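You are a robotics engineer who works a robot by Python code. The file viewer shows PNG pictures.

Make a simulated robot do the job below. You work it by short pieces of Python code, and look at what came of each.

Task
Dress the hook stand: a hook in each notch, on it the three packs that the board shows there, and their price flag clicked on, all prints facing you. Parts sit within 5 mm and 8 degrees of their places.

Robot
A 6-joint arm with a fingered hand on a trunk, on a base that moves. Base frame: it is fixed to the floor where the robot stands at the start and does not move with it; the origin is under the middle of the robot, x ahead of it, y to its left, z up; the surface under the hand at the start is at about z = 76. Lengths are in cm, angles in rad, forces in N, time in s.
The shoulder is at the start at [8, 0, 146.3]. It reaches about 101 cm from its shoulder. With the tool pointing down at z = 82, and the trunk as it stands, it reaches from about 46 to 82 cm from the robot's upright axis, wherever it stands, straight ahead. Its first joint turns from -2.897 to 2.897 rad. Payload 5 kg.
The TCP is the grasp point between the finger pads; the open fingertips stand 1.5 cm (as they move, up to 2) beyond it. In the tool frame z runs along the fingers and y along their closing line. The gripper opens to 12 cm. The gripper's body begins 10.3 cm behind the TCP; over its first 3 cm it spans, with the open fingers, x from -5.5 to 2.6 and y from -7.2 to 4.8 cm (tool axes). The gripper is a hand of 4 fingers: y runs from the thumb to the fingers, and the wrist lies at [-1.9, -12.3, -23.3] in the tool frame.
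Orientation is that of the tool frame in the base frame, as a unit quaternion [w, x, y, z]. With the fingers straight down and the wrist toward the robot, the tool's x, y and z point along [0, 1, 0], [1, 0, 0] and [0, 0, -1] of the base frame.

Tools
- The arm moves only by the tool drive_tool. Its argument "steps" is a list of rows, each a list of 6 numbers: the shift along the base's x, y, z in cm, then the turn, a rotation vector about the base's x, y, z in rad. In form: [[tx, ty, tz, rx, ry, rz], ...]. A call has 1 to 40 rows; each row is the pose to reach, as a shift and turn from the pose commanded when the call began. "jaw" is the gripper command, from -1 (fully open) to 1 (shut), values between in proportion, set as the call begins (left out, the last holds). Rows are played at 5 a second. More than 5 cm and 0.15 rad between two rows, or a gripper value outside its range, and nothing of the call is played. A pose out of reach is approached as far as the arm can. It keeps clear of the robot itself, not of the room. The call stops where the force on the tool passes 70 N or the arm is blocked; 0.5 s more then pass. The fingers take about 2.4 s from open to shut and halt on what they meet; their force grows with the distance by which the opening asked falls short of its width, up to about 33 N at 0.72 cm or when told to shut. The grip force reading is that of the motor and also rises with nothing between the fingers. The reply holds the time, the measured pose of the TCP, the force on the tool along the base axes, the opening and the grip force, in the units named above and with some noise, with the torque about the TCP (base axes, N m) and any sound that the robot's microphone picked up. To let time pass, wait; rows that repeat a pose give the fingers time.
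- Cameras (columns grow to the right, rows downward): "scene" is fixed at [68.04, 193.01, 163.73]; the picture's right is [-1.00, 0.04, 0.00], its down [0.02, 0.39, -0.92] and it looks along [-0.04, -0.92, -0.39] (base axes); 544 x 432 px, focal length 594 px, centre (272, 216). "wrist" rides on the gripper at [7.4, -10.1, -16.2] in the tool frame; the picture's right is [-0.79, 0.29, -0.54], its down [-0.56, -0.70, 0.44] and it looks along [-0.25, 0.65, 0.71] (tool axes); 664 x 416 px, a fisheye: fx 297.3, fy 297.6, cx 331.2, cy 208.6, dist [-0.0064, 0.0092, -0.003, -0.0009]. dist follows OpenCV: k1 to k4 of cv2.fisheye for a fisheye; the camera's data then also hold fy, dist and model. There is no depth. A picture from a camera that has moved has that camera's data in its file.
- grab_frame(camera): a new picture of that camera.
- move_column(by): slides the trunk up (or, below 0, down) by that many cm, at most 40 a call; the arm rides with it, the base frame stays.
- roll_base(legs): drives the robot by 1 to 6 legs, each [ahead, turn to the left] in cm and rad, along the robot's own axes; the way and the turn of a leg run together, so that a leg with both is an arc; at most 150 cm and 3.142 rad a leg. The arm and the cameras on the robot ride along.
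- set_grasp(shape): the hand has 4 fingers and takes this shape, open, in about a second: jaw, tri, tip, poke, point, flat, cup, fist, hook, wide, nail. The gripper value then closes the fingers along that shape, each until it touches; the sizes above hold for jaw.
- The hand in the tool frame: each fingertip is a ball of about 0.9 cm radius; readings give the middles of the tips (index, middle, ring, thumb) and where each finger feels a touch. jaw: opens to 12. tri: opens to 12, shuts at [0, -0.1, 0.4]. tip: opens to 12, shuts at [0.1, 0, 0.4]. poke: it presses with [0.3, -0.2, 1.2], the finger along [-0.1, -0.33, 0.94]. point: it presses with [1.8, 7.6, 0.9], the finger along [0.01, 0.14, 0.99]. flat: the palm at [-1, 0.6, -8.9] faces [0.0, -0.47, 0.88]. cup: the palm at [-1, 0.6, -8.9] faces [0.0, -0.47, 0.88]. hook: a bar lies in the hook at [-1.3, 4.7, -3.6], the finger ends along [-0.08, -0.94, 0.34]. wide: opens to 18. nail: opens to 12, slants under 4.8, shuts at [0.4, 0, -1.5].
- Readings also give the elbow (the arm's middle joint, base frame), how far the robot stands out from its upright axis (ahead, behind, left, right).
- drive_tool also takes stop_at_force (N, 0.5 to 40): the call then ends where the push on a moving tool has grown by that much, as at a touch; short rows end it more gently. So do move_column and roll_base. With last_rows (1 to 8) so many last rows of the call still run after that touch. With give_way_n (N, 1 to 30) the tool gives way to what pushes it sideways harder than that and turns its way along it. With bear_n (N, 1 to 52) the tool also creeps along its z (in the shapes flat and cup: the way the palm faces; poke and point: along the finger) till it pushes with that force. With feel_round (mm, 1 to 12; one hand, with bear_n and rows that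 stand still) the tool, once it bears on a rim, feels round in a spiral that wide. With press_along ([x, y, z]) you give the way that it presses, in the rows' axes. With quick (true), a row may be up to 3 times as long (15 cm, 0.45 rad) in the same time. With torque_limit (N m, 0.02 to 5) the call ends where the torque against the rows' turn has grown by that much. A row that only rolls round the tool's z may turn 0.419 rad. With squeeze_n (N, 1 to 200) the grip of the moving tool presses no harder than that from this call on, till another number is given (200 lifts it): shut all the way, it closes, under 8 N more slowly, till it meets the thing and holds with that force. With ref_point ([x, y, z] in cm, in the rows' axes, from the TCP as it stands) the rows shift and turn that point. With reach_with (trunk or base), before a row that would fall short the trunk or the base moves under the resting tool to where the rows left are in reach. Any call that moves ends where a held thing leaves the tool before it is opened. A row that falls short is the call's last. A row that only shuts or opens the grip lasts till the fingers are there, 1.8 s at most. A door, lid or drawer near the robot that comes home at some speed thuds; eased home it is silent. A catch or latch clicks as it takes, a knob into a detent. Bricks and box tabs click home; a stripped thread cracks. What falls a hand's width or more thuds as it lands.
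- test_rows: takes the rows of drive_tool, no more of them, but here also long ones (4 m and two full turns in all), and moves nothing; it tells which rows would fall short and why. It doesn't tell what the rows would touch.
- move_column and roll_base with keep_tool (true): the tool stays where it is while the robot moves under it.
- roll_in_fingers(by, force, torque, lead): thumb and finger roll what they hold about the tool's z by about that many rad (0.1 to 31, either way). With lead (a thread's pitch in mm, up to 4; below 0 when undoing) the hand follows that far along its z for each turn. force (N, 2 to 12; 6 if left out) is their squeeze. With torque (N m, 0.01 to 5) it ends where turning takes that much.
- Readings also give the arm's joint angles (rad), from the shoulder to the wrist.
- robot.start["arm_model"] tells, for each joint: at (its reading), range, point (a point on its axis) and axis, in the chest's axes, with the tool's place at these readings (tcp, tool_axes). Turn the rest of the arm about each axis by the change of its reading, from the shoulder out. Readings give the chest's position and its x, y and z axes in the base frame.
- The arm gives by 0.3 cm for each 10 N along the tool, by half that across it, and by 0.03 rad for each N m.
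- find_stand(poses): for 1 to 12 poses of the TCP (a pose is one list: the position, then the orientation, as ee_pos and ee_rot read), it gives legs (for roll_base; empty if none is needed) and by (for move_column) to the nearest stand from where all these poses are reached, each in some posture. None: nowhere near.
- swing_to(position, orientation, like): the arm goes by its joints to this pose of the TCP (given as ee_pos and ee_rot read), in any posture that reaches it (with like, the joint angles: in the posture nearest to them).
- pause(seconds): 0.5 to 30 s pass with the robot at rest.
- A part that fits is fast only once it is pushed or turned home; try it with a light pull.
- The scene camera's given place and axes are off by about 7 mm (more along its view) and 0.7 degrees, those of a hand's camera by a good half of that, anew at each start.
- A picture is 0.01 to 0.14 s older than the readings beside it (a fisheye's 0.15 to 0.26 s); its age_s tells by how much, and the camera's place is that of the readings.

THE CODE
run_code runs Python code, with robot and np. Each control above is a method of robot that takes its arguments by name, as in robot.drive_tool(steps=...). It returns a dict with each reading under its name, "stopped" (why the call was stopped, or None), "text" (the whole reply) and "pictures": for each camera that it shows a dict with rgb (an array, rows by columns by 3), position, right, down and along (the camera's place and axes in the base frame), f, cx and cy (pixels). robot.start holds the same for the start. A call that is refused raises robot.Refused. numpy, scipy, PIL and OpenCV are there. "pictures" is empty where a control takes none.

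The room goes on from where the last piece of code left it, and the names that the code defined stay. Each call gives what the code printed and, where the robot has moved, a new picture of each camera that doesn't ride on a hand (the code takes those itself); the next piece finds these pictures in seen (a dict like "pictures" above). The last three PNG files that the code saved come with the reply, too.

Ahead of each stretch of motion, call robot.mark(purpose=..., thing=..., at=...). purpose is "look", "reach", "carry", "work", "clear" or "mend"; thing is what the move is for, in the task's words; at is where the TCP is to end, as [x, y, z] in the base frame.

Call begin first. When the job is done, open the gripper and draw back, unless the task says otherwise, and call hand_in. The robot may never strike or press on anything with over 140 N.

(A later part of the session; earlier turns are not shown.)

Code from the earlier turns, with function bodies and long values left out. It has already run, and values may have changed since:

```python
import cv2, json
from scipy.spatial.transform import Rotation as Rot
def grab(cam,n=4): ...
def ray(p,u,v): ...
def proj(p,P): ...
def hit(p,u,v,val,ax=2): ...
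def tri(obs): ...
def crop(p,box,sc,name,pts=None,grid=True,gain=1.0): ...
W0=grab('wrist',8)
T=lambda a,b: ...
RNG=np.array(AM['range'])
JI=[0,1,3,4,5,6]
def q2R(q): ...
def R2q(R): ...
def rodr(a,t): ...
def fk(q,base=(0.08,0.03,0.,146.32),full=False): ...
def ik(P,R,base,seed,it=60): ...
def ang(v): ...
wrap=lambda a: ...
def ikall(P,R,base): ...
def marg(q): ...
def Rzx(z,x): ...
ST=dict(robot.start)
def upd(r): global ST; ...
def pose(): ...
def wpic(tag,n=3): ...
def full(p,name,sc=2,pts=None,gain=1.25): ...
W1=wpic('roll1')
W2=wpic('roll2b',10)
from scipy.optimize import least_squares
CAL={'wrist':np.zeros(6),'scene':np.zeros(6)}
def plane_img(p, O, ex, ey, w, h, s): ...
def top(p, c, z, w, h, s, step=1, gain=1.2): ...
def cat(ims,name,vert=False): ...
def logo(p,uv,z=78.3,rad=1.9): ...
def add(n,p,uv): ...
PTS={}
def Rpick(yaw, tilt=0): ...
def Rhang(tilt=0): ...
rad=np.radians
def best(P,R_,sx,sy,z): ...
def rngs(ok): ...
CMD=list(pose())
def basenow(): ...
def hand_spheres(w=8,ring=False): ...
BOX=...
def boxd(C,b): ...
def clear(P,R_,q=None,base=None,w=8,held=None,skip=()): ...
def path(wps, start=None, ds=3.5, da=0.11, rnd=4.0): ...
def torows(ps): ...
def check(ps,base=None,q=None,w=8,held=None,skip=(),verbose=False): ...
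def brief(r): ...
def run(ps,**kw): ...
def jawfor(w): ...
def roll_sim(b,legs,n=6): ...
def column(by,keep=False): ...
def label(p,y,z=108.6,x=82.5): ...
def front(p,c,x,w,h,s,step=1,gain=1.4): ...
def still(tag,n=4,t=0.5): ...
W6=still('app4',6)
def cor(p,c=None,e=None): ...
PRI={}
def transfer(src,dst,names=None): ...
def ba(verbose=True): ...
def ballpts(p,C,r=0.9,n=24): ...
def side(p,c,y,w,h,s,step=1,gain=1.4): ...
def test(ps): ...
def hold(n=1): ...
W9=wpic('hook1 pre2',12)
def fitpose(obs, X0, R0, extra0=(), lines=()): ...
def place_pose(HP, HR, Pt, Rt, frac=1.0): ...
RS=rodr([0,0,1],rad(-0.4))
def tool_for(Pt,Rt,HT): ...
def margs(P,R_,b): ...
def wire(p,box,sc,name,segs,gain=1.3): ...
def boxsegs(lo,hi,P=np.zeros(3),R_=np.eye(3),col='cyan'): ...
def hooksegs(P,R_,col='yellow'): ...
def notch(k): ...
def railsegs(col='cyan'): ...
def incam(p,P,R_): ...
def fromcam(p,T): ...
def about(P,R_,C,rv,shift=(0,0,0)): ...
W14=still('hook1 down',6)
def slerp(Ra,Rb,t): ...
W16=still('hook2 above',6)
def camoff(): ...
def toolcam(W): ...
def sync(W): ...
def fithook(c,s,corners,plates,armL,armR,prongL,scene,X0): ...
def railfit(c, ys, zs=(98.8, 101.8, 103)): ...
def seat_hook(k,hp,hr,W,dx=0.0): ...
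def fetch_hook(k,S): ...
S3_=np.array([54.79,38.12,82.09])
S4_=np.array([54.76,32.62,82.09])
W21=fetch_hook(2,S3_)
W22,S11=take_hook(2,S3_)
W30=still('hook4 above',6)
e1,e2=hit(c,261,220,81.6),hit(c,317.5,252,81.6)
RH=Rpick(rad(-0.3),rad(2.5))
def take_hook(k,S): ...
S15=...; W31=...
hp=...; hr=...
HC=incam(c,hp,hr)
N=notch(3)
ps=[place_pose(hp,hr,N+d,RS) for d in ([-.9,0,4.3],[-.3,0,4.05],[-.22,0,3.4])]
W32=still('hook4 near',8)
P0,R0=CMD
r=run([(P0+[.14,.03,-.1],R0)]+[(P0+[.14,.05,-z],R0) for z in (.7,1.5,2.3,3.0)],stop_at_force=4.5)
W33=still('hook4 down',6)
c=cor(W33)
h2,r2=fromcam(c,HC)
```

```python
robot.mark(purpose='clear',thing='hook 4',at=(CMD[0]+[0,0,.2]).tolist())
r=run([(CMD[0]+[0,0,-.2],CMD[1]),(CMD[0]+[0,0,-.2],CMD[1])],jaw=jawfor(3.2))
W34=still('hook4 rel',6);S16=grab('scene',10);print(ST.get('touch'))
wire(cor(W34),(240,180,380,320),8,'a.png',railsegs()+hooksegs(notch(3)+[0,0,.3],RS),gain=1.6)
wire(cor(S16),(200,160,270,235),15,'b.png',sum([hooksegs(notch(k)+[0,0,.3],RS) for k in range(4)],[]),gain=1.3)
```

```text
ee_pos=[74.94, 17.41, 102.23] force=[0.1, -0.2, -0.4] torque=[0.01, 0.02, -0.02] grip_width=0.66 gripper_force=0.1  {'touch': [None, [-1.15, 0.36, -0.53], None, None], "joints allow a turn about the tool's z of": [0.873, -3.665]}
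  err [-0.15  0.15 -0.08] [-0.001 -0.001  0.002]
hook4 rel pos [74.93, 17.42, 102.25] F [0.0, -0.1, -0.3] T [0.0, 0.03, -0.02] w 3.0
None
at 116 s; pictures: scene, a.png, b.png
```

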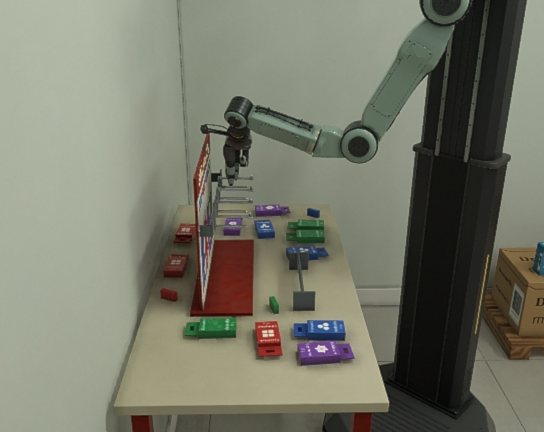

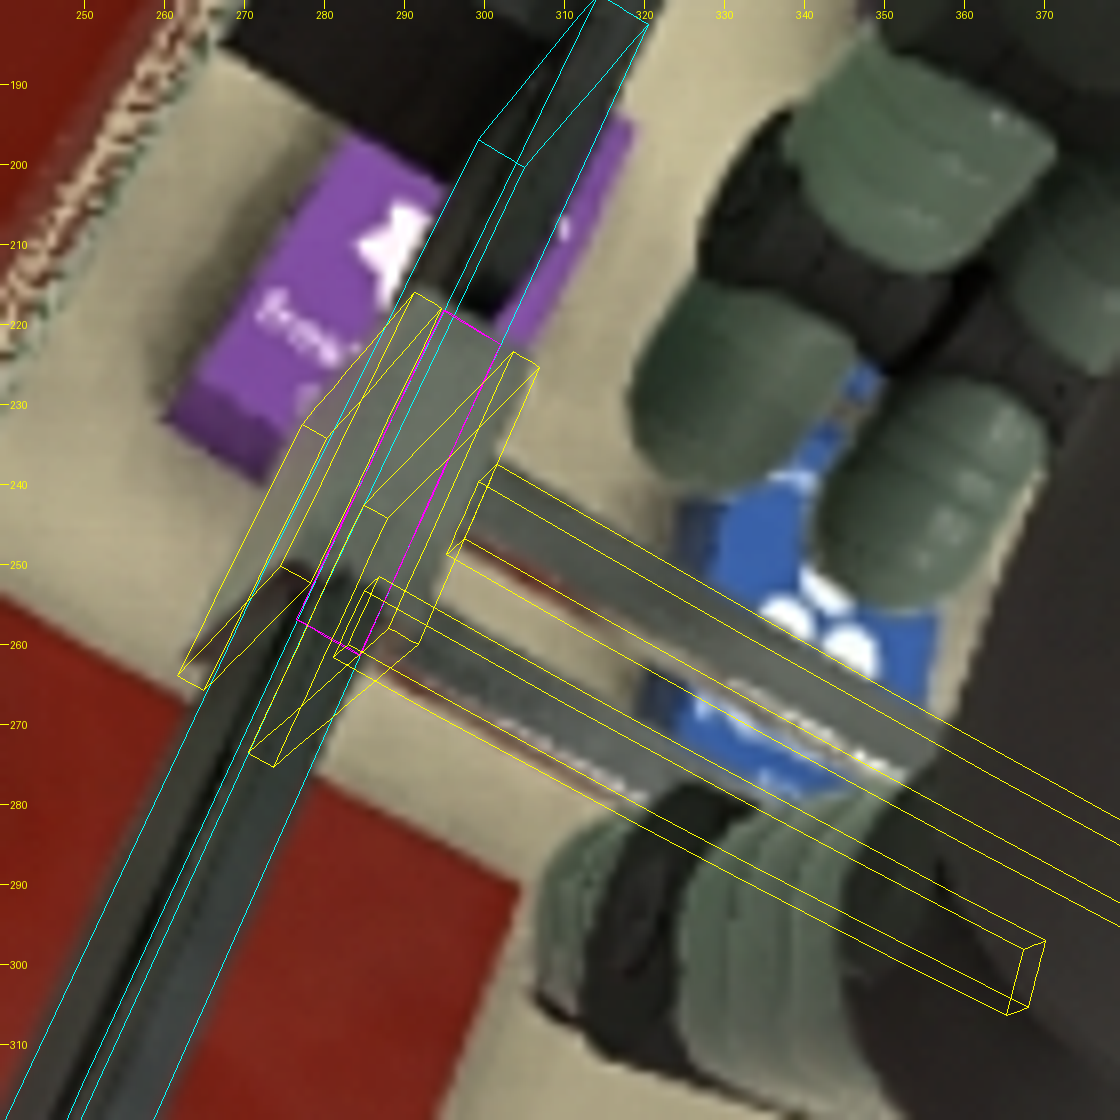

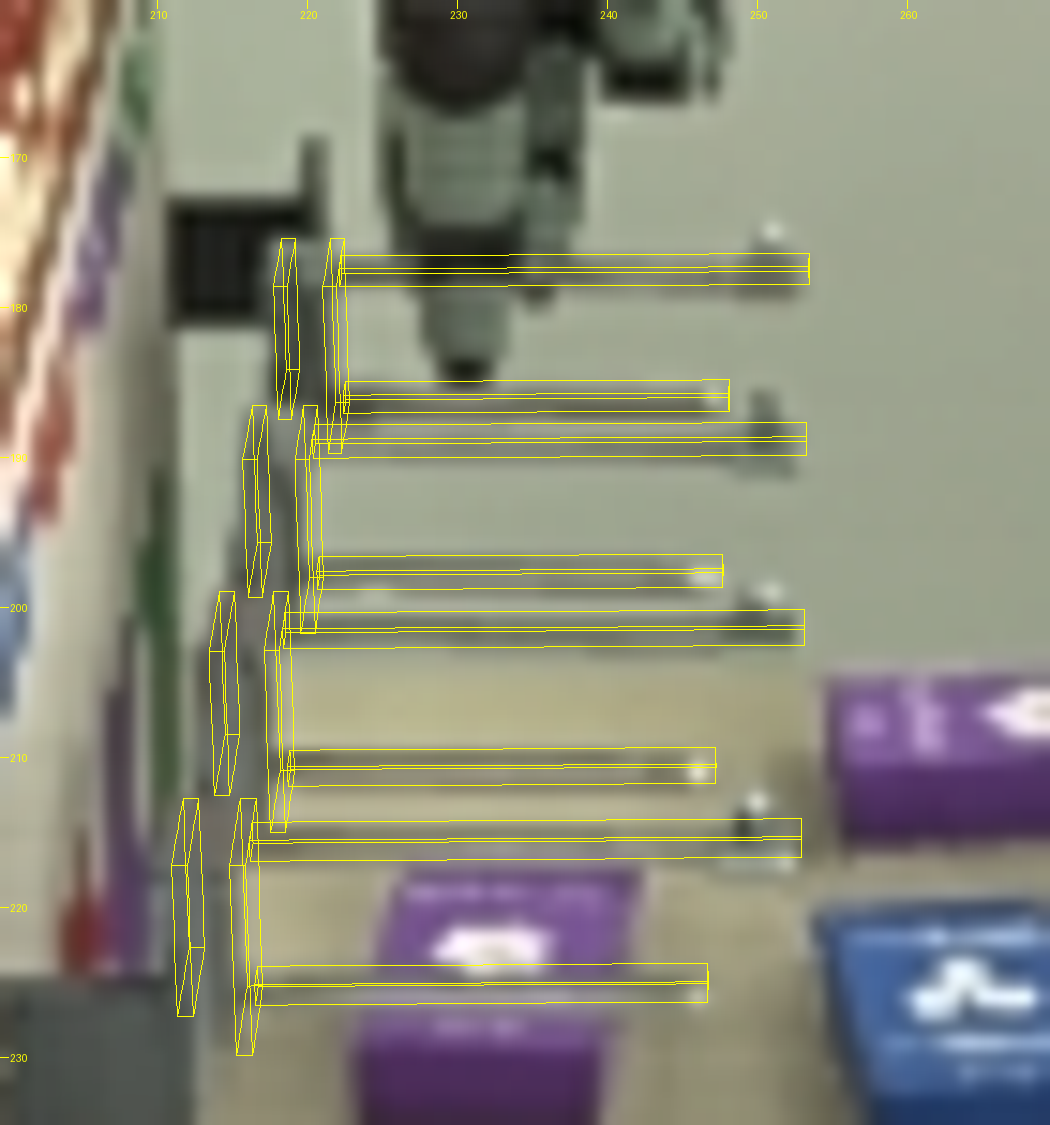

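```python
ZT=75.55;ZP=78.03
BOX['table'][1][2]=ZT
cat([top(cor(W6),(79,62.5),ZP,10,15,42),top(cor(W6),(79,62.5),76.8,10,15,42),top(cor(W2),(79,62.5),76.8,10,15,42)],'a.png')
cat([top(cor(W0),(63,-4),ZP,42,46,26,step=2)],'b.png')
cat([top(cor(W2),(64,66),ZP,30,46,26,step=2)],'c.png')
```

```text
at 116 s; pictures: a.png, b.png, c.png
```

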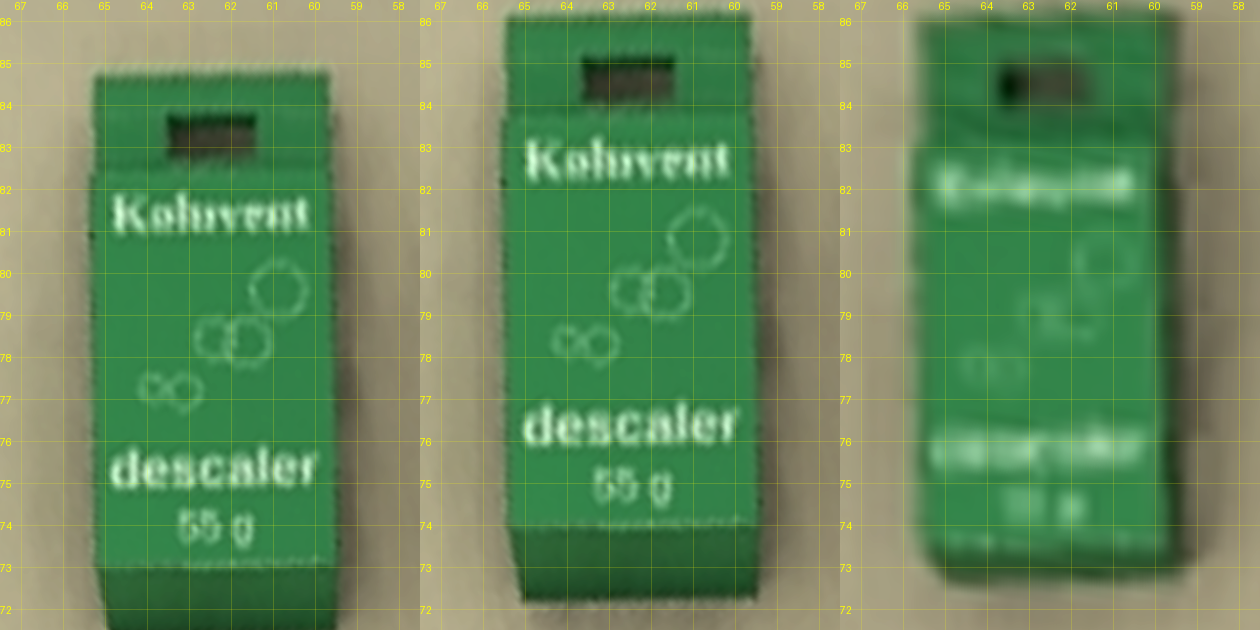

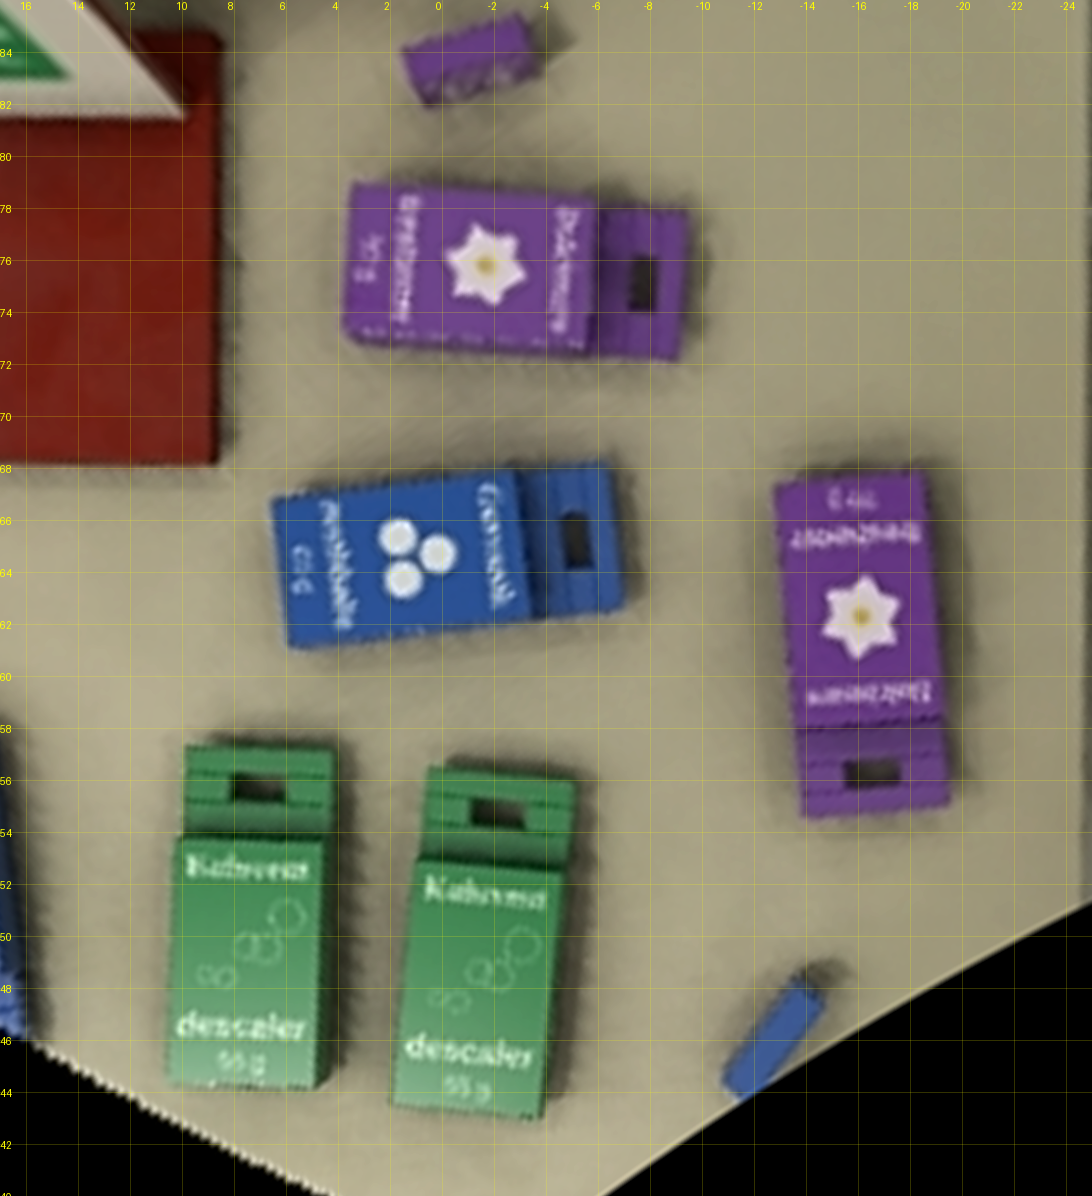

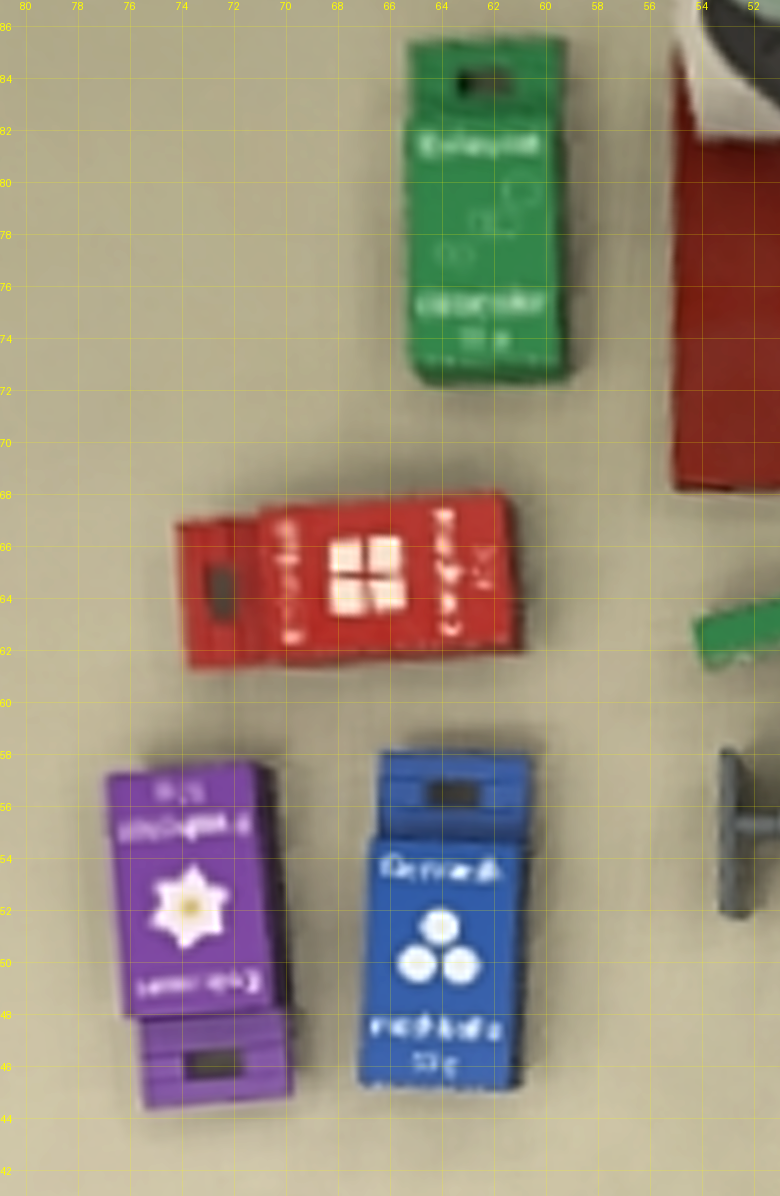

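```python
from scipy.optimize import minimize
PD=dict(L=4.7,W=2.9,T=1.22,tab=8.4,h0=6.15,h1=7.25,hw=1.05,tt=0.1)
def packboxes(d=PD):
    return [([-d['L'],-d['W'],-d['T']],[d['L'],d['W'],d['T']]),([d['L'],-d['W'],-d['tt']],[d['h0'],d['W'],d['tt']]),([d['h1'],-d['W'],-d['tt']],[d['tab'],d['W'],d['tt']]),
            ([d['h0'],-d['W'],-d['tt']],[d['h1'],-d['hw'],d['tt']]),([d['h0'],d['hw'],-d['tt']],[d['h1'],d['W'],d['tt']])]
def packsegs(P,R_,col='yellow'):
    d=PD
    return boxsegs(*packboxes()[0],P,R_,col)+boxsegs([d['L'],-d['W'],d['tt']],[d['tab'],d['W'],d['tt']],P,R_,col)+boxsegs([d['h0'],-d['hw'],d['tt']],[d['h1'],d['hw'],d['tt']],P,R_,col)
def raygrid(p,box,ss=2):
    x0,y0,x1,y1=box;U,V=np.meshgrid(np.arange(x0,x1),np.arange(y0,y1))
    if 'dist' in p:
        x=(U-p['cx'])/p['f'];y=(V-p['cy'])/p['fy'];td=np.hypot(x,y);k=p['dist'];t=td.copy()
        for _ in range(8): t=td/(1+k[0]*t**2+k[1]*t**4+k[2]*t**6+k[3]*t**8)
        s=np.sin(t)/np.maximum(td,1e-9);d=np.stack([x*s,y*s,np.cos(t)],-1)
    else:
        d=np.stack([(U-p['cx'])/p['f'],(V-p['cy'])/p['f'],np.ones(U.shape)],-1);d/=np.linalg.norm(d,axis=-1,keepdims=True)
    return d@np.array([p['right'],p['down'],p['along']])
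def softmask(p,rays,P,R_,boxes,sig=0.6):
    # signed angular distance (px) to the silhouette of each box, by its silhouette edge planes
    o=R_.T@(p['position']-P);d=rays@R_;best=np.full(d.shape[0],-99.)
    for lo,hi in boxes:
        lo=np.array(lo,float);hi=np.array(hi,float);cen=(lo+hi)/2;N=[]
        for k in range(3):
            i,j=[a for a in range(3) if a!=k]
            for su in (0,1):
                for sv in (0,1):
                    fu=(o[i]>hi[i]) if su else (o[i]<lo[i]);fv=(o[j]>hi[j]) if sv else (o[j]<lo[j])
                    if fu!=fv:
                        a=cen.copy();a[i]=(lo,hi)[su][i];a[j]=(lo,hi)[sv][j];n=np.cross(a-o,np.eye(3)[k]);n/=np.linalg.norm(n)
                        N.append(n if n@(cen-o)>0 else -n)
        best=np.maximum(best,(d@np.array(N).T).min(1)*p['f'])
    return 1/(1+np.exp(-np.clip(best/sig,-30,30)))
def classes(rgb,col):
    a=rgb.astype(float)+4;s=a.sum(-1);r,g_,b=a[...,0]/s,a[...,1]/s,a[...,2]/s
    sc={'g':(g_-r-.09)/.04,'b':(b-r-.07)/.04,'p':((r+b)/2-g_-.015)/.03,'r':(r-g_-.15)/.06}[col]
    pk=np.clip(sc*.5+.5,0,1)
    tb=((r-b>.035)&(r-g_>-.012)&(r-g_<.07)).astype(float)
    near=cv2.dilate(tb,np.ones((5,5)))
    return pk,np.maximum(pk>.9,np.maximum(tb,near*(cv2.dilate((pk>.9).astype(np.uint8),np.ones((5,5)))>0)))
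def ovl(boxes):
    out=[list(map(list,b)) for b in boxes]
    out[1][0][0]-=1;out[3][0][0]-=1;out[3][1][0]+=1;out[4][0][0]-=1;out[4][1][0]+=1
    return out
def fitpack(p,col,P,R_,dof=(0,1,5),prior=(1,1,1,.1,.1,.2),boxes=None,pad=14,dims=()):
    P=np.array(P,float);cs=np.array([P+R_@np.array([x,y,z]) for x in(-4.7,8.4) for y in(-2.9,2.9) for z in(-1.2,1.2)]) if boxes is None else np.array([P+R_@np.array([x,y,z]) for x in(boxes[0][0][0],boxes[0][1][0]) for y in(boxes[0][0][1],boxes[0][1][1]) for z in(boxes[0][0][2],boxes[0][1][2])])
    uv=proj(p,cs);H,W_=p['rgb'].shape[:2]
    box=(max(0,int(uv[:,0].min()-pad)),max(0,int(uv[:,1].min()-pad)),min(W_,int(uv[:,0].max()+pad)),min(H,int(uv[:,1].max()+pad)))
    pk,wt=classes(p['rgb'][box[1]:box[3],box[0]:box[2]],col);sel=wt>0;rays=raygrid(p,box)[sel];pk=pk[sel]
    dof=list(dof);pr=np.array(prior)[dof]
    def get(x):
        v=np.zeros(6);v[dof]=x[:len(dof)];d=dict(PD)
        for n,e in zip(dims,x[len(dof):]): d[n]+=e
        return P+v[:3],Rot.from_rotvec(v[3:]).as_matrix()@R_,boxes or ovl(packboxes(d)),d
    x=np.zeros(len(dof)+len(dims))
    for sig in (2.5,0.5):
        pks=pk
        o=least_squares(lambda x:np.r_[(softmask(p,rays,*get(x)[:3],sig)-pks),x[:len(dof)]/pr,x[len(dof):]/.3],x,diff_step=None,x_scale=np.r_[pr,[.3]*len(dims)],max_nfev=25);x=o.x
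    Pn,Rn,_,d=get(x)
    if dims: print({n:round(d[n],2) for n in dims})
    return Pn,Rn,box
def Rz(a): return rodr([0,0,1],a)
yawof=lambda R_:np.degrees(np.arctan2(R_[1,0],R_[0,0]))
ZC=ZT+1.22
PK={'gA':(49.1,7.55,-2),'gB':(48.1,-1.4,-6),'gC':(77.8,62.4,1),'bA':(53.1,20.3,185),'bB':(64.4,1.5,-83),'bC':(50,64.1,-2),'pA':(75.9,-1.1,-94),'pB':(62.9,-16.0,185),'pC':(52.7,73.7,185),'rB':(64.8,66.3,94),'rA':(92.2,2.7,88)}
Pn,Rn,box=fitpack(cor(W6),'g',[77.8,62.4,ZC],Rz(rad(1)),dims=('L','W','T','tab','h0','h1','hw'));print(Pn,yawof(Rn))
wire(cor(W6),box,6,'a.png',packsegs(Pn,Rn))
for n,(x,y,a) in PK.items():
    o=[]
    for W in ([W0] if y<10 else [W1] if n=='bA' else [W1,W2]):
        Pn,Rn,box=fitpack(cor(W),n[0],[x,y,ZC],Rz(rad(a)));o.append([Pn[0],Pn[1],a+wrap(rad(yawof(Rn)-a))*57.3])
    print(n,np.round(o,2).tolist());PK[n]=tuple(o[-1])
```

```text
{'L': np.float64(4.62), 'W': np.float64(2.92), 'T': np.float64(1.29), 'tab': np.float64(8.28), 'h0': np.float64(6.38), 'h1': np.float64(7.03), 'hw': np.float64(0.88)}
[77.8   62.396 76.77 ] 0.9534497367548145
gA [[48.97, 7.65, -2.78]]
gB [[48.0, -1.33, -6.08]]
gC [[77.73, 62.59, 0.2], [77.83, 62.55, 0.7]]
bA [[52.86, 20.35, 188.38]]
bB [[64.58, 1.62, -83.1]]
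bC [[49.89, 64.26, -3.47], [49.87, 64.24, -3.04]]
pA [[75.89, -0.96, -93.88]]
pB [[63.03, -16.11, 184.92]]
pC [[52.8, 73.87, 186.16], [52.81, 73.9, 185.94]]
rB [[64.93, 66.23, 94.36], [64.98, 66.23, 94.26]]
rA [[92.13, 2.83, 86.08]]
at 116 s; pictures: a.png
```

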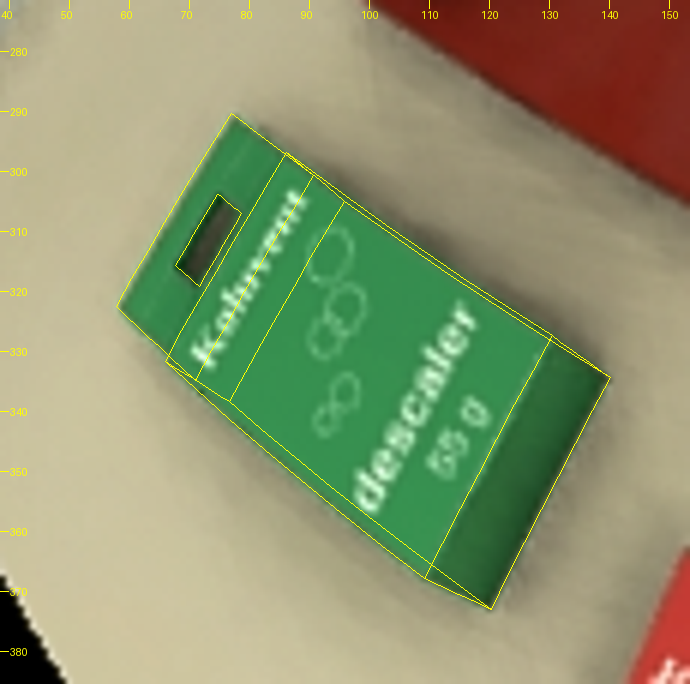

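```python
BOX['hook4']=([68.1,16.2,98.7],[78.6,18.2,102.9])
BOX['rack']=([51.4,28.3,ZT],[57.7,53,81.7]);BOX['board']=([81.9,10,ZT],[83.2,54.1,115]);BOX['wall']=([99.5,-100,0],[120,200,250])
def prong(k): return notch(k)+RS@np.array([-8.55,0,-2.75])     # tip of the prong, middle
RHP=RS@np.array([[0,0,-1],[0,1,0],[1,0,0.]])                    # pack hanging: its x up, print toward the robot
print(np.linalg.det(RHP),RHP)
HOLE=np.array([6.7,0,0])
def grasp_pose(n,tilt=0,off=0.3):
    x,y,a=PK[n];t=np.array([np.cos(rad(a)),np.sin(rad(a)),0]);R_=Rpick(rad(a),rad(tilt))
    return np.array([x,y,ZC+.58])+off*t+R_@[0,.12,0],R_
def packT(n,G): x,y,a=PK[n];return G[1].T@(np.array([x,y,ZC])-G[0]),G[1].T@Rz(rad(a))
def hang_pose(k,T,d):
    # tool pose with the hole's middle at d (stand axes) from the prong's tip
    return tool_for(prong(k)+RS@np.array(d,float)-RHP@HOLE,RHP,T)
def heldpack(T):
    C=np.array([[x,y,0] for x in(-3.5,-1,1.5,3.5) for y in(-1.7,0,1.7)]+[[x,y,0] for x in (6,8.1) for y in (-2.6,0,2.6)],float)
    return T[0]+C@T[1].T,np.array([1.25]*12+[.3]*6)
COL={'b':0,'r':1,'p':2,'g':3}
b=basenow()
for n in ('gB','gA','bA','bC','pC','rB','gC','bB'):
    s=n
    for t in (0,10):
        G=grasp_pose(n,t);T=packT(n,G);k=COL[n[0]]
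        for z in (136,146,150,153,156):
            bb=b[:3]+(z,);f=lambda p:margs(*p,bb)
            ms=[f(G),f((G[0]+[0,0,7],G[1])),f(hang_pose(k,T,[-2,0,0])),f(hang_pose(k,T,[7.3,0,-.3]))]
            s+=f" t{t}z{z}:"+('NO' if None in ms else '%.2f/%.2f'%(min(m[0] for m in ms),min(m[1] for m in ms)))
    print(s)
    G=grasp_pose(n,0);T=packT(n,G)
    print('   ',[q.round(2).tolist() for p in (G,hang_pose(k,T,[-2,0,0])) for q in ikall(*p,b[:3]+(151 if n not in('gC','bB') else 135,)) if q[5]<0])
```

```text
0.9999999999999999 [[ 0.     0.007 -1.   ]
 [ 0.     1.     0.007]
 [ 1.     0.     0.   ]]
gB t0z136:-0.06/1.64 t0z146:0.27/1.25 t0z150:0.14/1.05 t0z153:0.08/0.85 t0z156:0.03/0.57 t10z136:0.36/1.48 t10z146:0.09/1.03 t10z150:0.03/0.74 t10z153:NO t10z156:NO
    [[1.64, 0.08, 0.0, 1.3, -0.56, -0.99, 1.05], [1.25, -0.16, 0.0, 1.24, -2.74, -0.53, -1.92]]
gA t0z136:-0.06/1.64 t0z146:0.27/1.25 t0z150:0.14/1.05 t0z153:0.08/0.85 t0z156:0.03/0.57 t10z136:0.36/1.48 t10z146:0.09/1.03 t10z150:0.03/0.74 t10z153:NO t10z156:NO
    [[1.46, -0.07, 0.0, 1.47, -0.6, -1.07, 1.15], [1.25, -0.16, 0.0, 1.24, -2.74, -0.53, -1.92]]
bA t0z136:-0.40/1.53 t0z146:-0.16/1.15 t0z150:-0.06/0.93 t0z153:0.03/0.70 t0z156:NO t10z136:-0.46/1.39 t10z146:-0.20/0.90 t10z150:-0.08/0.55 t10z153:NO t10z156:NO
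    [[1.54, 0.3, 0.0, 1.0, 0.4, -1.82, -2.47], [0.11, -0.06, 0.0, 1.14, -1.68, -1.37, -2.64]]
bC t0z136:-0.46/1.55 t0z146:-0.21/1.15 t0z150:-0.11/0.93 t0z153:-0.02/0.70 t0z156:NO t10z136:-0.39/1.39 t10z146:-0.15/0.90 t10z150:-0.05/0.55 t10z153:NO t10z156:NO
    [[-0.12, 0.22, 0.0, 1.12, -0.37, -1.88, 2.52], [0.11, -0.06, 0.0, 1.14, -1.68, -1.37, -2.64]]
pC t0z136:-0.10/1.68 t0z146:0.40/1.30 t0z150:0.58/1.10 t0z153:0.62/0.92 t0z156:0.53/0.68 t10z136:0.22/1.53 t10z146:0.44/1.08 t10z150:0.49/0.82 t10z153:0.42/0.51 t10z156:NO
    [[0.24, 0.09, 0.0, 1.29, 0.64, -1.15, -1.33], [0.85, -0.22, 0.0, 1.29, -2.18, -0.76, -2.37]]
rB t0z136:-0.11/1.65 t0z146:0.25/1.27 t0z150:0.39/1.07 t0z153:0.50/0.88 t0z156:0.58/0.61 t10z136:0.23/1.50 t10z146:0.55/1.05 t10z150:0.69/0.77 t10z153:0.35/0.39 t10z156:NO
    [[0.17, 0.06, 0.0, 1.33, -0.43, -0.86, 0.74], [0.43, -0.18, 0.0, 1.26, -1.86, -1.09, -2.58]]
gC t0z136:-0.06/0.64 t0z146:NO t0z150:NO t0z153:NO t0z156:NO t10z136:0.09/0.89 t10z146:NO t10z150:NO t10z153:NO t10z156:NO
    [[0.24, 0.76, 0.0, 0.69, -0.56, -1.79, 2.08], [1.25, -0.3, 0.0, 1.86, -1.63, -0.2, -3.08]]
bB t0z136:-0.12/0.36 t0z146:NO t0z150:NO t0z153:NO t0z156:NO t10z136:-0.05/0.68 t10z146:NO t10z150:NO t10z153:NO t10z156:NO
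    [[1.37, 0.87, 0.0, 0.48, -0.42, -1.85, 2.43], [0.11, -0.2, 0.0, 1.78, -1.57, -1.34, 3.13]]
at 116 s; pictures: none, as the robot has not moved
```

```python
def iksel(P,R_,base,sign):
    for q in ikall(P,R_,base):
        if q[5]*sign>0:
            q2=ik(np.array(P,float),R_,base,q);return q2 if q2 is not None else q
def ikpos(P,q,base):
    q=q.copy()
    for i in range(40):
        p,Rc,pts,axs,_=fk(q,base,True);e=P-p
        if np.linalg.norm(e)<.005:return q
        J=np.cross(axs[:3],p-pts[:3]).T;dq=J.T@np.linalg.solve(J@J.T+.5*np.eye(3),e);q[[0,1,3]]+=dq*min(1,.3/np.abs(dq).max())
    return None
def plan(segs,base=None,q0=None,start=None,ds=4.0,da=0.125,dq=0.16,rnd=1.0):
    # segs: ('L',P,R) straight; ('W',P,R,sign[,vias]) tool point along the vias, wrist joints evenly; ('J',P,R,sign) all joints evenly
    base=base or basenow();P,R_=start or CMD
    q=ik(P,R_,base,np.array(ST['joint angles'] if q0 is None else q0,float));Q=[q]
    for s in segs:
        P1,R1=np.array(s[1],float),s[2]
        if s[0]=='L':
            n=int(max(np.linalg.norm(P1-P)/1,np.linalg.norm(Rot.from_matrix(R1@R_.T).as_rotvec())/.04))+2
            for t in np.linspace(0,1,n)[1:]:
                q=ik(P+(P1-P)*t,slerp(R_,R1,t),base,q)
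                if q is None: print('no IK on line',P+(P1-P)*t);return None
                Q.append(q)
        else:
            q1=iksel(P1,R1,base,s[3]);qa=q.copy()
            if q1 is None: print('no IK at',P1);return None
            V=np.array([P]+[np.array(v,float) for v in (s[4] if len(s)>4 else [])]+[P1]);u=np.r_[0,np.cumsum(np.linalg.norm(np.diff(V,axis=0),axis=1))];u/=u[-1]
            for t in np.linspace(0,1,50)[1:]:
                if s[0]=='J': q=qa+(q1-qa)*t
                else:
                    q=q.copy();q[4:]=(qa+(q1-qa)*t)[4:];pt=np.array([np.interp(t,u,V[:,k]) for k in range(3)]);q=ikpos(pt,q,base)
                    if q is None: print('no IK on the way',pt,t);return None
                Q.append(q)
            q=q1
        P,R_=P1,R1
    Q=np.array(Q);F=[fk(q,base) for q in Q]
    L=[max(np.linalg.norm(b[0]-a[0])/ds,np.linalg.norm(Rot.from_matrix(b[1]@a[1].T).as_rotvec())/da,np.abs(qb-qa).max()/dq,1e-5) for a,b,qa,qb in zip(F,F[1:],Q,Q[1:])]
    s=np.r_[0,np.cumsum(L)];n=max(1,int(np.ceil(s[-1]+(1 if s[-1]>2 else 0))));v=np.ones(n)
    if n>3:v[0]=v[-1]=.5
    out=[];qs=[]
    for t in np.cumsum(v)/v.sum()*s[-1]:
        h=max(0,min(rnd,t,s[-1]-t));tt=np.clip(t+np.linspace(-h,h,7),0,s[-1]);q=np.array([np.interp(tt,s,Q[:,k]).mean() for k in range(7)]);qs.append(q);out.append(fk(q,base))
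    out[-1]=(P,R_)
    return out,np.array(qs)
def colgap(q,base):
    e=fk(q,base,True)[2][2];d=rodr([0,0,1],-base[2])@(e-[base[0],base[1],0]);return float(np.hypot(max(d[0]+8,0),max(abs(d[1])-8,0))-6)
def report(pl,base=None,w=7,held=None,skip=(),verbose=False,lo=0,hi=None):
    if pl is None: return False
    base=base or basenow();ps,qs=pl;wm=(9,);wc=(99,);cg=99
    for i,((p,r),q) in enumerate(zip(ps,qs)):
        m=[min(q[j]-RNG[j,0],RNG[j,1]-q[j]) for j in JI];m[2]=min(m[2],q[3]-.3);c=clear(p,r,q,base,w,held,skip);cg=min(cg,colgap(q,base))
        if verbose:print(i,p.round(1),q[JI].round(2),c[0],'toolz',r[:,2].round(1))
        if min(m)<wm[0]:wm=(round(float(min(m)),2),'j',JI[int(np.argmin(m))],'row',i)
        if lo<=i<(len(ps)+(hi or 0)) and c[0][0]<wc[0]:wc=c[0]+(i,)
    rot=sum(np.linalg.norm(Rot.from_matrix(b[1]@a[1].T).as_rotvec()) for a,b in zip(ps,ps[1:]));ln=sum(np.linalg.norm(b[0]-a[0]) for a,b in zip(ps,ps[1:]))
    print(len(ps),'rows len %.0f rot %.1f; margin'%(ln,rot),wm,'clear',wc,'col %.1f'%cg,'q',qs[-1][JI].round(2));return wm[0]>0.02 and wc[0]>0.8
b=basenow()[:3]+(152,)
G=grasp_pose('gB');T=packT('gB',G);H=hang_pose(3,T,[-2,0,0])
pre=(G[0]+[0,0,6],G[1]);qp=iksel(*pre,b,-1)
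pl=plan([('L',G[0]+[0,0,7],G[1]),('W',H[0]-[3,0,0],H[1],1),('L',*H)],b,qp,G);report(pl,b,6,heldpack(T),verbose=True,lo=2)
```

```text
0 [48.3 -1.5 79.2] [ 1.64  0.08  1.34 -0.55 -1.01  1.03] (1.8, 'table', 'held') toolz [-0. -0. -1.]
1 [48.5 -1.4 82.5] [ 1.64  0.05  1.46 -0.51 -1.08  0.97] (5.1, 'table', 'held') toolz [ 0. -0. -1.]
2 [49.  -0.7 84.4] [ 1.65  0.    1.56 -0.47 -1.07  0.96] (6.6, 'table', 'held') toolz [ 0.1 -0.  -1. ]
3 [50.   0.4 85.1] [ 1.65 -0.06  1.62 -0.43 -0.98  0.98] (6.9, 'table', 'held') toolz [ 0.2 -0.1 -1. ]
4 [51.1  1.7 85.6] [ 1.65 -0.11  1.66 -0.38 -0.86  1.01] (7.0, 'table', 'held') toolz [ 0.3 -0.1 -1. ]
5 [52.2  3.  86.2] [ 1.65 -0.16  1.68 -0.32 -0.74  1.04] (7.2, 'table', 'held') toolz [ 0.4 -0.1 -0.9]
6 [53.4  4.3 86.9] [ 1.65 -0.2   1.69 -0.27 -0.62  1.07] (7.4, 'table', 'held') toolz [ 0.5 -0.1 -0.9]
7 [54.6  5.7 87.5] [ 1.65 -0.24  1.68 -0.21 -0.5   1.1 ] (7.7, 'table', 'held') toolz [ 0.6 -0.1 -0.8]
8 [55.8  7.1 88.1] [ 1.63 -0.26  1.66 -0.16 -0.37  1.13] (8.1, 'table', 'held') toolz [ 0.7 -0.1 -0.7]
9 [57.   8.5 88.8] [ 1.61 -0.28  1.63 -0.1  -0.24  1.16] (8.3, 'hook4', 'held') toolz [ 0.8 -0.1 -0.6]
10 [58.3 10.  89.4] [ 1.58 -0.29  1.59 -0.04 -0.11  1.19] (6.5, 'hook4', 'held') toolz [ 0.8 -0.1 -0.5]
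11 [59.6 11.5 90.1] [ 1.54 -0.29  1.53  0.02  0.03  1.22] (5.0, 'hook4', 'held') toolz [ 0.9 -0.1 -0.4]
12 [60.9 13.  90.8] [ 1.5  -0.28  1.47  0.08  0.16  1.26] (3.9, 'hook4', 'held') toolz [ 0.9 -0.1 -0.3]
13 [62.2 14.5 91.4] [ 1.44 -0.26  1.39  0.15  0.3   1.29] (3.4, 'hook4', 'held') toolz [ 1.  -0.  -0.2]
14 [63.6 16.  92.1] [ 1.37 -0.23  1.31  0.21  0.44  1.32] (2.9, 'hook4', 'held') toolz [ 1.  -0.  -0.1]
15 [65.6 17.1 92.6] [ 1.29 -0.18  1.22  0.3   0.55  1.31] (1.6, 'hook4', 'held') toolz [ 1. -0. -0.]
16 [67.4 17.2 92.6] [ 1.25 -0.14  1.19  0.37  0.56  1.26] (-0.2, 'hook4', 'held') toolz [ 1. -0.  0.]
17 rows len 33 rot 1.6; margin (0.86, 'j', 1, 'row', 10) clear (-0.2, 'hook4', 'held', 16) col 8.9 q [ 1.25 -0.14  1.19  0.37  0.56  1.26]
at 116 s; pictures: none, as the robot has not moved
```

```python
for k in range(4):
    N=notch(k);BOX.pop('hook%d'%(k+1),None)
    BOX['arm%d'%(k+1)]=([N[0]-10.5,N[1]-1,101.6],[N[0],N[1]+1,102.9]);BOX['prong%d'%(k+1)]=([N[0]-8.6,N[1]-.4,98.8],[N[0],N[1]+.4,99.3])
sync(W34);P0,R0=CMD
G=grasp_pose('gB');pre=(G[0]+[0,0,8.5],G[1])
pl=plan([('L',P0+[-.3,0,3.2],R0),('L',np.array([66,13,104]),R0),('L',*pre)]);report(pl,w=5,skip=('rail',),lo=1);test(pl[0])
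robot.mark(purpose='reach',thing='descaler pack',at=G[0].tolist())
run(pl[0][:2]);run(pl[0][2:],jaw=jawfor(7.2))
column(-2.5)
def look_pack(n,show=True):
    W=still(n+' above',4);sync(W);x,y,a=PK[n];c=cor(W)
    Pn,Rn,box=fitpack(c,n[0],[x,y,ZC],Rz(rad(a)));new=(Pn[0],Pn[1],a+np.degrees(wrap(rad(yawof(Rn)-a))))
    print(n,np.round(PK[n],2),'->',np.round(new,2));PK[n]=new
    if show: wire(c,box,4,'a.png',packsegs(Pn,Rn))
    return W
W=look_pack('gB')
```

```text
sync [-0.05  0.06 -0.1 ] [ 0.    -0.003  0.001]
12 rows len 39 rot 0.1; margin (0.29, 'j', 5, 'row', 1) clear (0.4, 'arm4', 'tip', 2) col 9.5 q [ 1.64  0.06  1.44 -0.52 -1.09  0.97]
test: every row is in reach
fingertips at the last pose, as now bent (base frame): [[49.0, -4.0, 85.5], [46.8, -3.8, 85.5], [45.0, -0.2, 92.7], [48.5, 1.3, 85.6]]
ee_pos=[72.28, 16.06, 104.62] force=[0.0, 0.0, 0.4] torque=[0.0, 0.05, 0.0] grip_width=3.12 gripper_force=0.1  {"joints allow a turn about the tool's z of": [0.524, -3.142]}
  err [-0.06  0.02 -0.13] [ 0.002 -0.     0.001]
ee_pos=[47.98, -1.41, 85.81] force=[0.5, 0.1, 0.4] torque=[0.01, 0.0, -0.02] grip_width=7.13 gripper_force=0.0  {"joints allow a turn about the tool's z of": [1.745, -2.793]}
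  err [-0.31  0.07 -0.04] [ 0.008  0.002 -0.004]
ee_pos=[48.05, -1.45, 83.36] force=[0.6, -0.2, 0.1] torque=[0.02, -0.01, 0.05] grip_width=7.13 gripper_force=0.1  
  chest [15.79, 35.21, 153.46]
gB above pos [48.07, -1.45, 83.34] F [-0.4, -0.4, 0.0] T [0.0, -0.01, 0.0] w 7.13
sync [-0.14  0.08 -0.08] [ 0.004  0.003 -0.003]
gB [48.   -1.33 -6.08] -> [47.74 -1.33 -5.34]
at 120 s; pictures: scene, a.png
```

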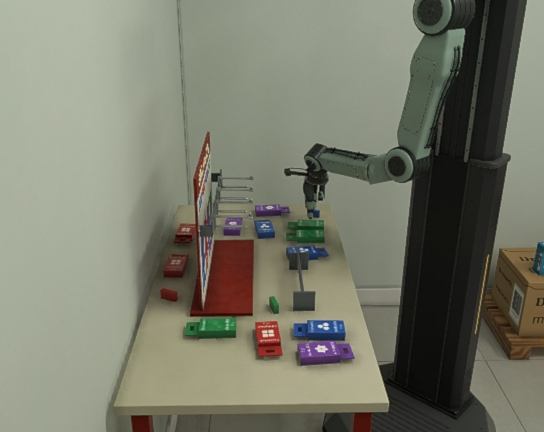

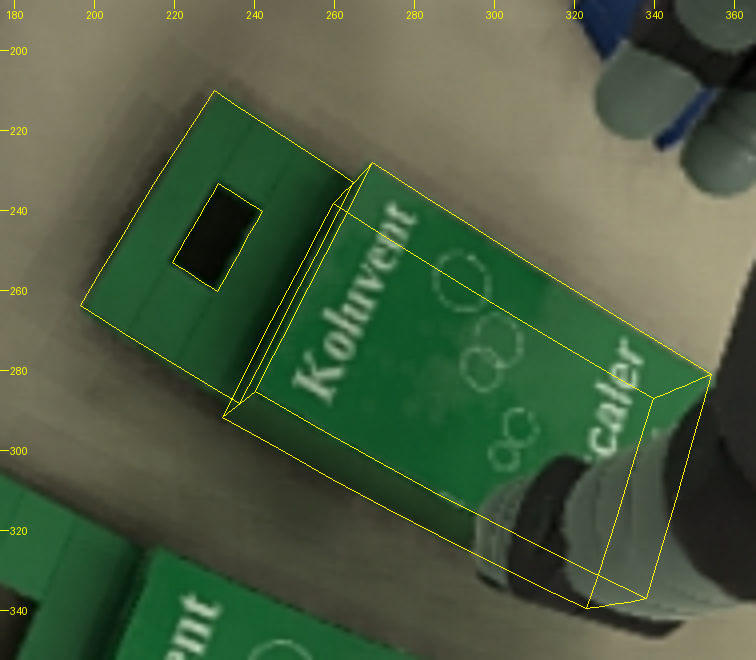

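```python
def grip_pack(n,tilt=0,off=0.3,sq=12,G=None):
    G=G or grasp_pose(n,tilt,off)
    r=run(path([G],ds=1.6),stop_at_force=6)
    if r['stopped']: return None
    r=run(hold(1),jaw=1,squeeze_n=sq)
    W=still(n+' shut',4);print(ST['fingertips'],ST.get('touch'),ST['gripper_force']);sync(W);x,y,a=PK[n];c=cor(W)
    Pn,Rn,box=fitpack(c,n[0],[x,y,ZC],Rz(rad(a)),dof=range(6),prior=(.5,.5,.03,.03,.01,.1))
    print('pack',Pn.round(2),np.degrees(Rot.from_matrix(Rn@Rz(rad(a)).T).as_rotvec()).round(1))
    wire(c,box,4,'a.png',packsegs(Pn,Rn))
    return (CMD[1].T@(Pn-CMD[0]),CMD[1].T@Rn),incam(c,Pn,Rn)
T,PC=grip_pack('gB');print(T)
```

```text
ee_pos=[47.99, -1.36, 77.66] force=[-0.1, 0.1, 1.0] torque=[0.0, 0.05, 0.0] grip_width=7.13 gripper_force=0.0  {'touch': [None, [-1.63, 4.38, 1.54], None, [0.53, -5.15, 1.48]], "joints allow a turn about the tool's z of": [1.222, -2.094]}
  err [-0.04  0.12  0.31] [-0.006  0.    -0.001]
ee_pos=[47.98, -1.43, 77.61] force=[-0.4, 0.0, 2.1] torque=[0.08, 0.0, 0.01] grip_width=6.01 gripper_force=0.1  {'mean force': [0.32, 0.12, 2.26], 'touch': [None, [-1.61, 3.61, 1.52], None, [0.51, -4.54, 1.51]], "joints allow a turn about the tool's z of": [1.222, -2.094]}
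  err [-0.05  0.05  0.26] [-0.002 -0.002  0.001]
gB shut pos [47.98, -1.47, 77.62] F [0.4, 1.1, 3.2] T [0.07, -0.03, -0.05] w 5.3
[[1.12, 3.28, 0.57], [-1.19, 3.52, 0.56], [-3.27, -0.8, -6.55], [0.02, -4.08, 0.43]] [[1.1, 2.85, 0.77], [-1.26, 2.75, 0.85], None, [0.22, -3.9, 0.88]] 11.8
sync [-0.08  0.12  0.08] [-0.002 -0.002 -0.002]
pack [47.62 -1.24 76.76] [-2.1  0.  -0.2]
(array([-0.341, -0.082,  0.673]), array([[ 1.   ,  0.001, -0.001],
       [ 0.001, -0.999, -0.035],
       [-0.001,  0.035, -0.999]]))
at 124 s; pictures: scene, a.png
```

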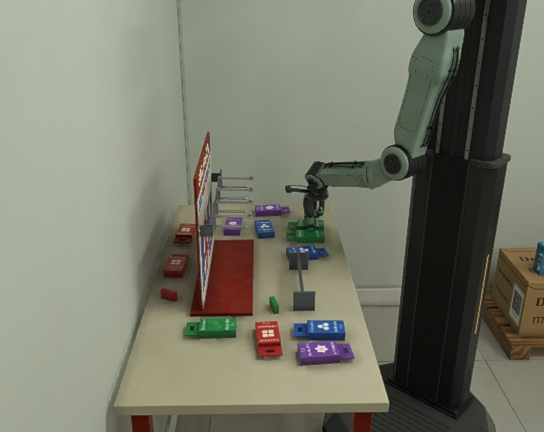

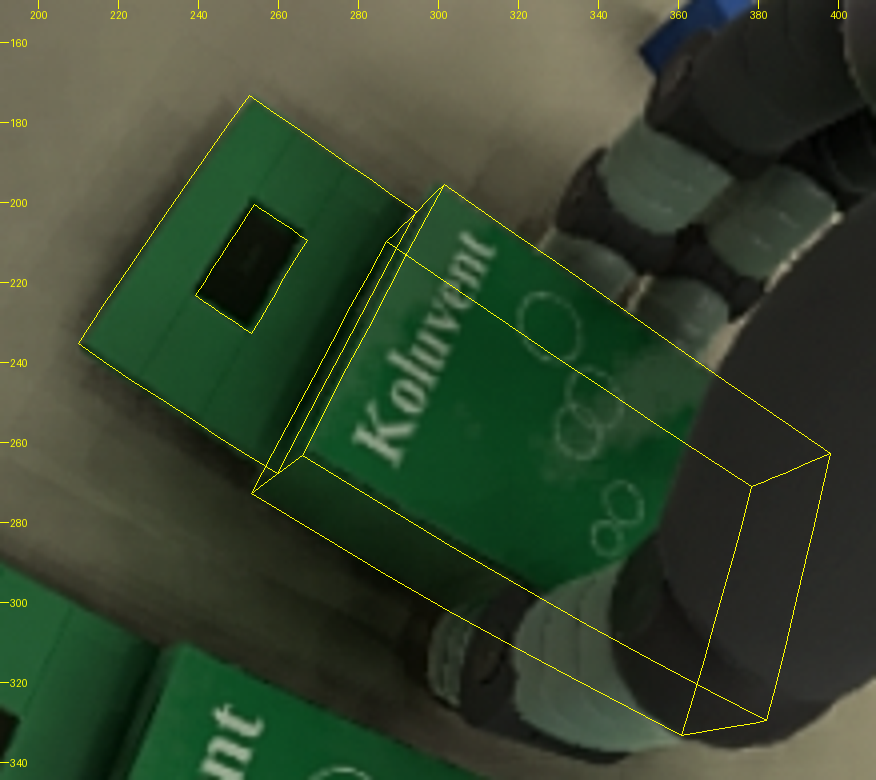

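```python
CALold={k:v.copy() for k,v in CAL.items()};PTSold=dict(PTS)
PRI.clear();PRI['sad1']=(2,82.42,0.08);PRI['rk_bf']=(2,75.95,0.05);PRI['rk_bb']=(2,75.95,0.05)
for W,n in [(W9,'pA'),(W14,'bB'),(W22,'pA')][:1]:
    c=cor(W);add(n,W,logo(c,proj(c,PTS[n]),78.05))
add('sad2',W16,proj(cor(W16),PTS['sad2']));add('sad3',W16,proj(cor(W16),PTS['sad3'])+[.3,.3]);add('sad3',W21,proj(cor(W21),S3_))
add('boardTL',W9,(92.5,174))
ba(['pA','pC','pin1','sad1','sad2','rk_bb','rk_of','tabFL','l1','l2','l3','l4','boardTL','baseFR','gflag'])
for n in ('pA','pC','sad1','l1','l4','boardTL','baseFR','rk_of'): print(n,(PTS[n]-PTSold[n]).round(2))
```

```text
wrist [-0.    -0.002  0.003 -0.157  0.31  -0.745] sd [0.002 0.002 0.002 0.064 0.061 0.102]
scene [-0.009 -0.007 -0.005  0.179 -0.843  0.644] sd [0.001 0.002 0.002 0.341 0.244 0.34 ] cost 49.788891287267944 182
start [ 0.    -0.     0.    -0.016 -0.001 -0.01 ]
roll1 [ 0.005 -0.001 -0.001  0.045  0.086  0.226]
app1 [ 0.01  -0.008 -0.016  0.077  0.008 -0.124]
app3 [ 0.     0.002  0.001 -0.003 -0.009 -0.008]
app4 [-0.     0.001  0.     0.029  0.012 -0.012]
hook1 pre2 [-0.    -0.001  0.    -0.025 -0.015 -0.02 ]
roll2b [ 0.002 -0.001 -0.002  0.129  0.017  0.089]
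hook1 open [ 0.    -0.     0.    -0.034 -0.032  0.012]
hook2 above [-0.     0.    -0.     0.02   0.004  0.003]
hook3 above [-0.     0.    -0.     0.021  0.008  0.003]
pA [75.69 -1.53 78.34] [0.08 0.1  0.08] [0.2, 0.1, 0.2, 0.1, 0.0, 0.2, 0.4]
pC [52.13 73.72 78.33] [0.11 0.13 0.08] [0.1, 0.2, 0.1]
pin1 [45.2  49.3  82.32] [0.08 0.09 0.09] [0.1, 0.4, 0.2, 0.3]
sad1 [54.89 49.27 82.36] [0.06 0.07 0.06] [0.4, 0.1, 0.7, 0.2, 0.4, 1.5, 0.4]
sad2 [54.85 43.76 82.34] [0.06 0.07 0.07] [0.2, 0.1, 0.4, 0.8, 0.3, 0.5]
baseFR [68.46  9.39 76.92] [0.08 0.1  0.09] [0.4, 0.7, 0.5, 0.1, 0.0, 0.3]
tabFL [39.12 90.3  75.79] [0.14 0.21 0.11] [0.4, 1.0]
boardTL [ 82.18  54.15 115.04] [0.1  0.08 0.09] [1.5, 0.2, 0.1, 0.2]
rk_of [51.71 53.04 81.83] [0.06 0.08 0.11] [0.5, 0.5, 0.6, 0.4, 0.5, 0.6, 0.4]
rk_bb [57.64 52.98 75.94] [0.07 0.08 0.05] [0.3, 0.0, 0.3, 0.2]
gflag [62.86 51.97 78.83] [0.08 0.08 0.16] [0.5, 0.1, 0.6, 0.3, 0.6]
l1 [ 82.09  47.16 106.18] [0.1  0.09 0.09] [0.4, 0.2]
l2 [ 82.02  37.21 106.17] [0.09 0.09 0.09] [0.1, 0.1]
l3 [ 81.97  27.18 106.17] [0.08 0.09 0.09] [0.4, 0.2, 0.1]
l4 [ 81.88  17.18 106.17] [0.08 0.09 0.09] [0.2, 0.2, 0.2]
pA [-0.08  0.15  0.29]
pC [0.04 0.04 0.29]
sad1 [0.02 0.1  0.26]
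l1 [-0.05  0.11  0.17]
l4 [-0.05  0.13  0.17]
boardTL [-0.25  0.13  0.16]
baseFR [-0.05  0.15  0.29]
rk_of [0.03 0.09 0.24]
at 124 s; pictures: none, as the robot has not moved
```

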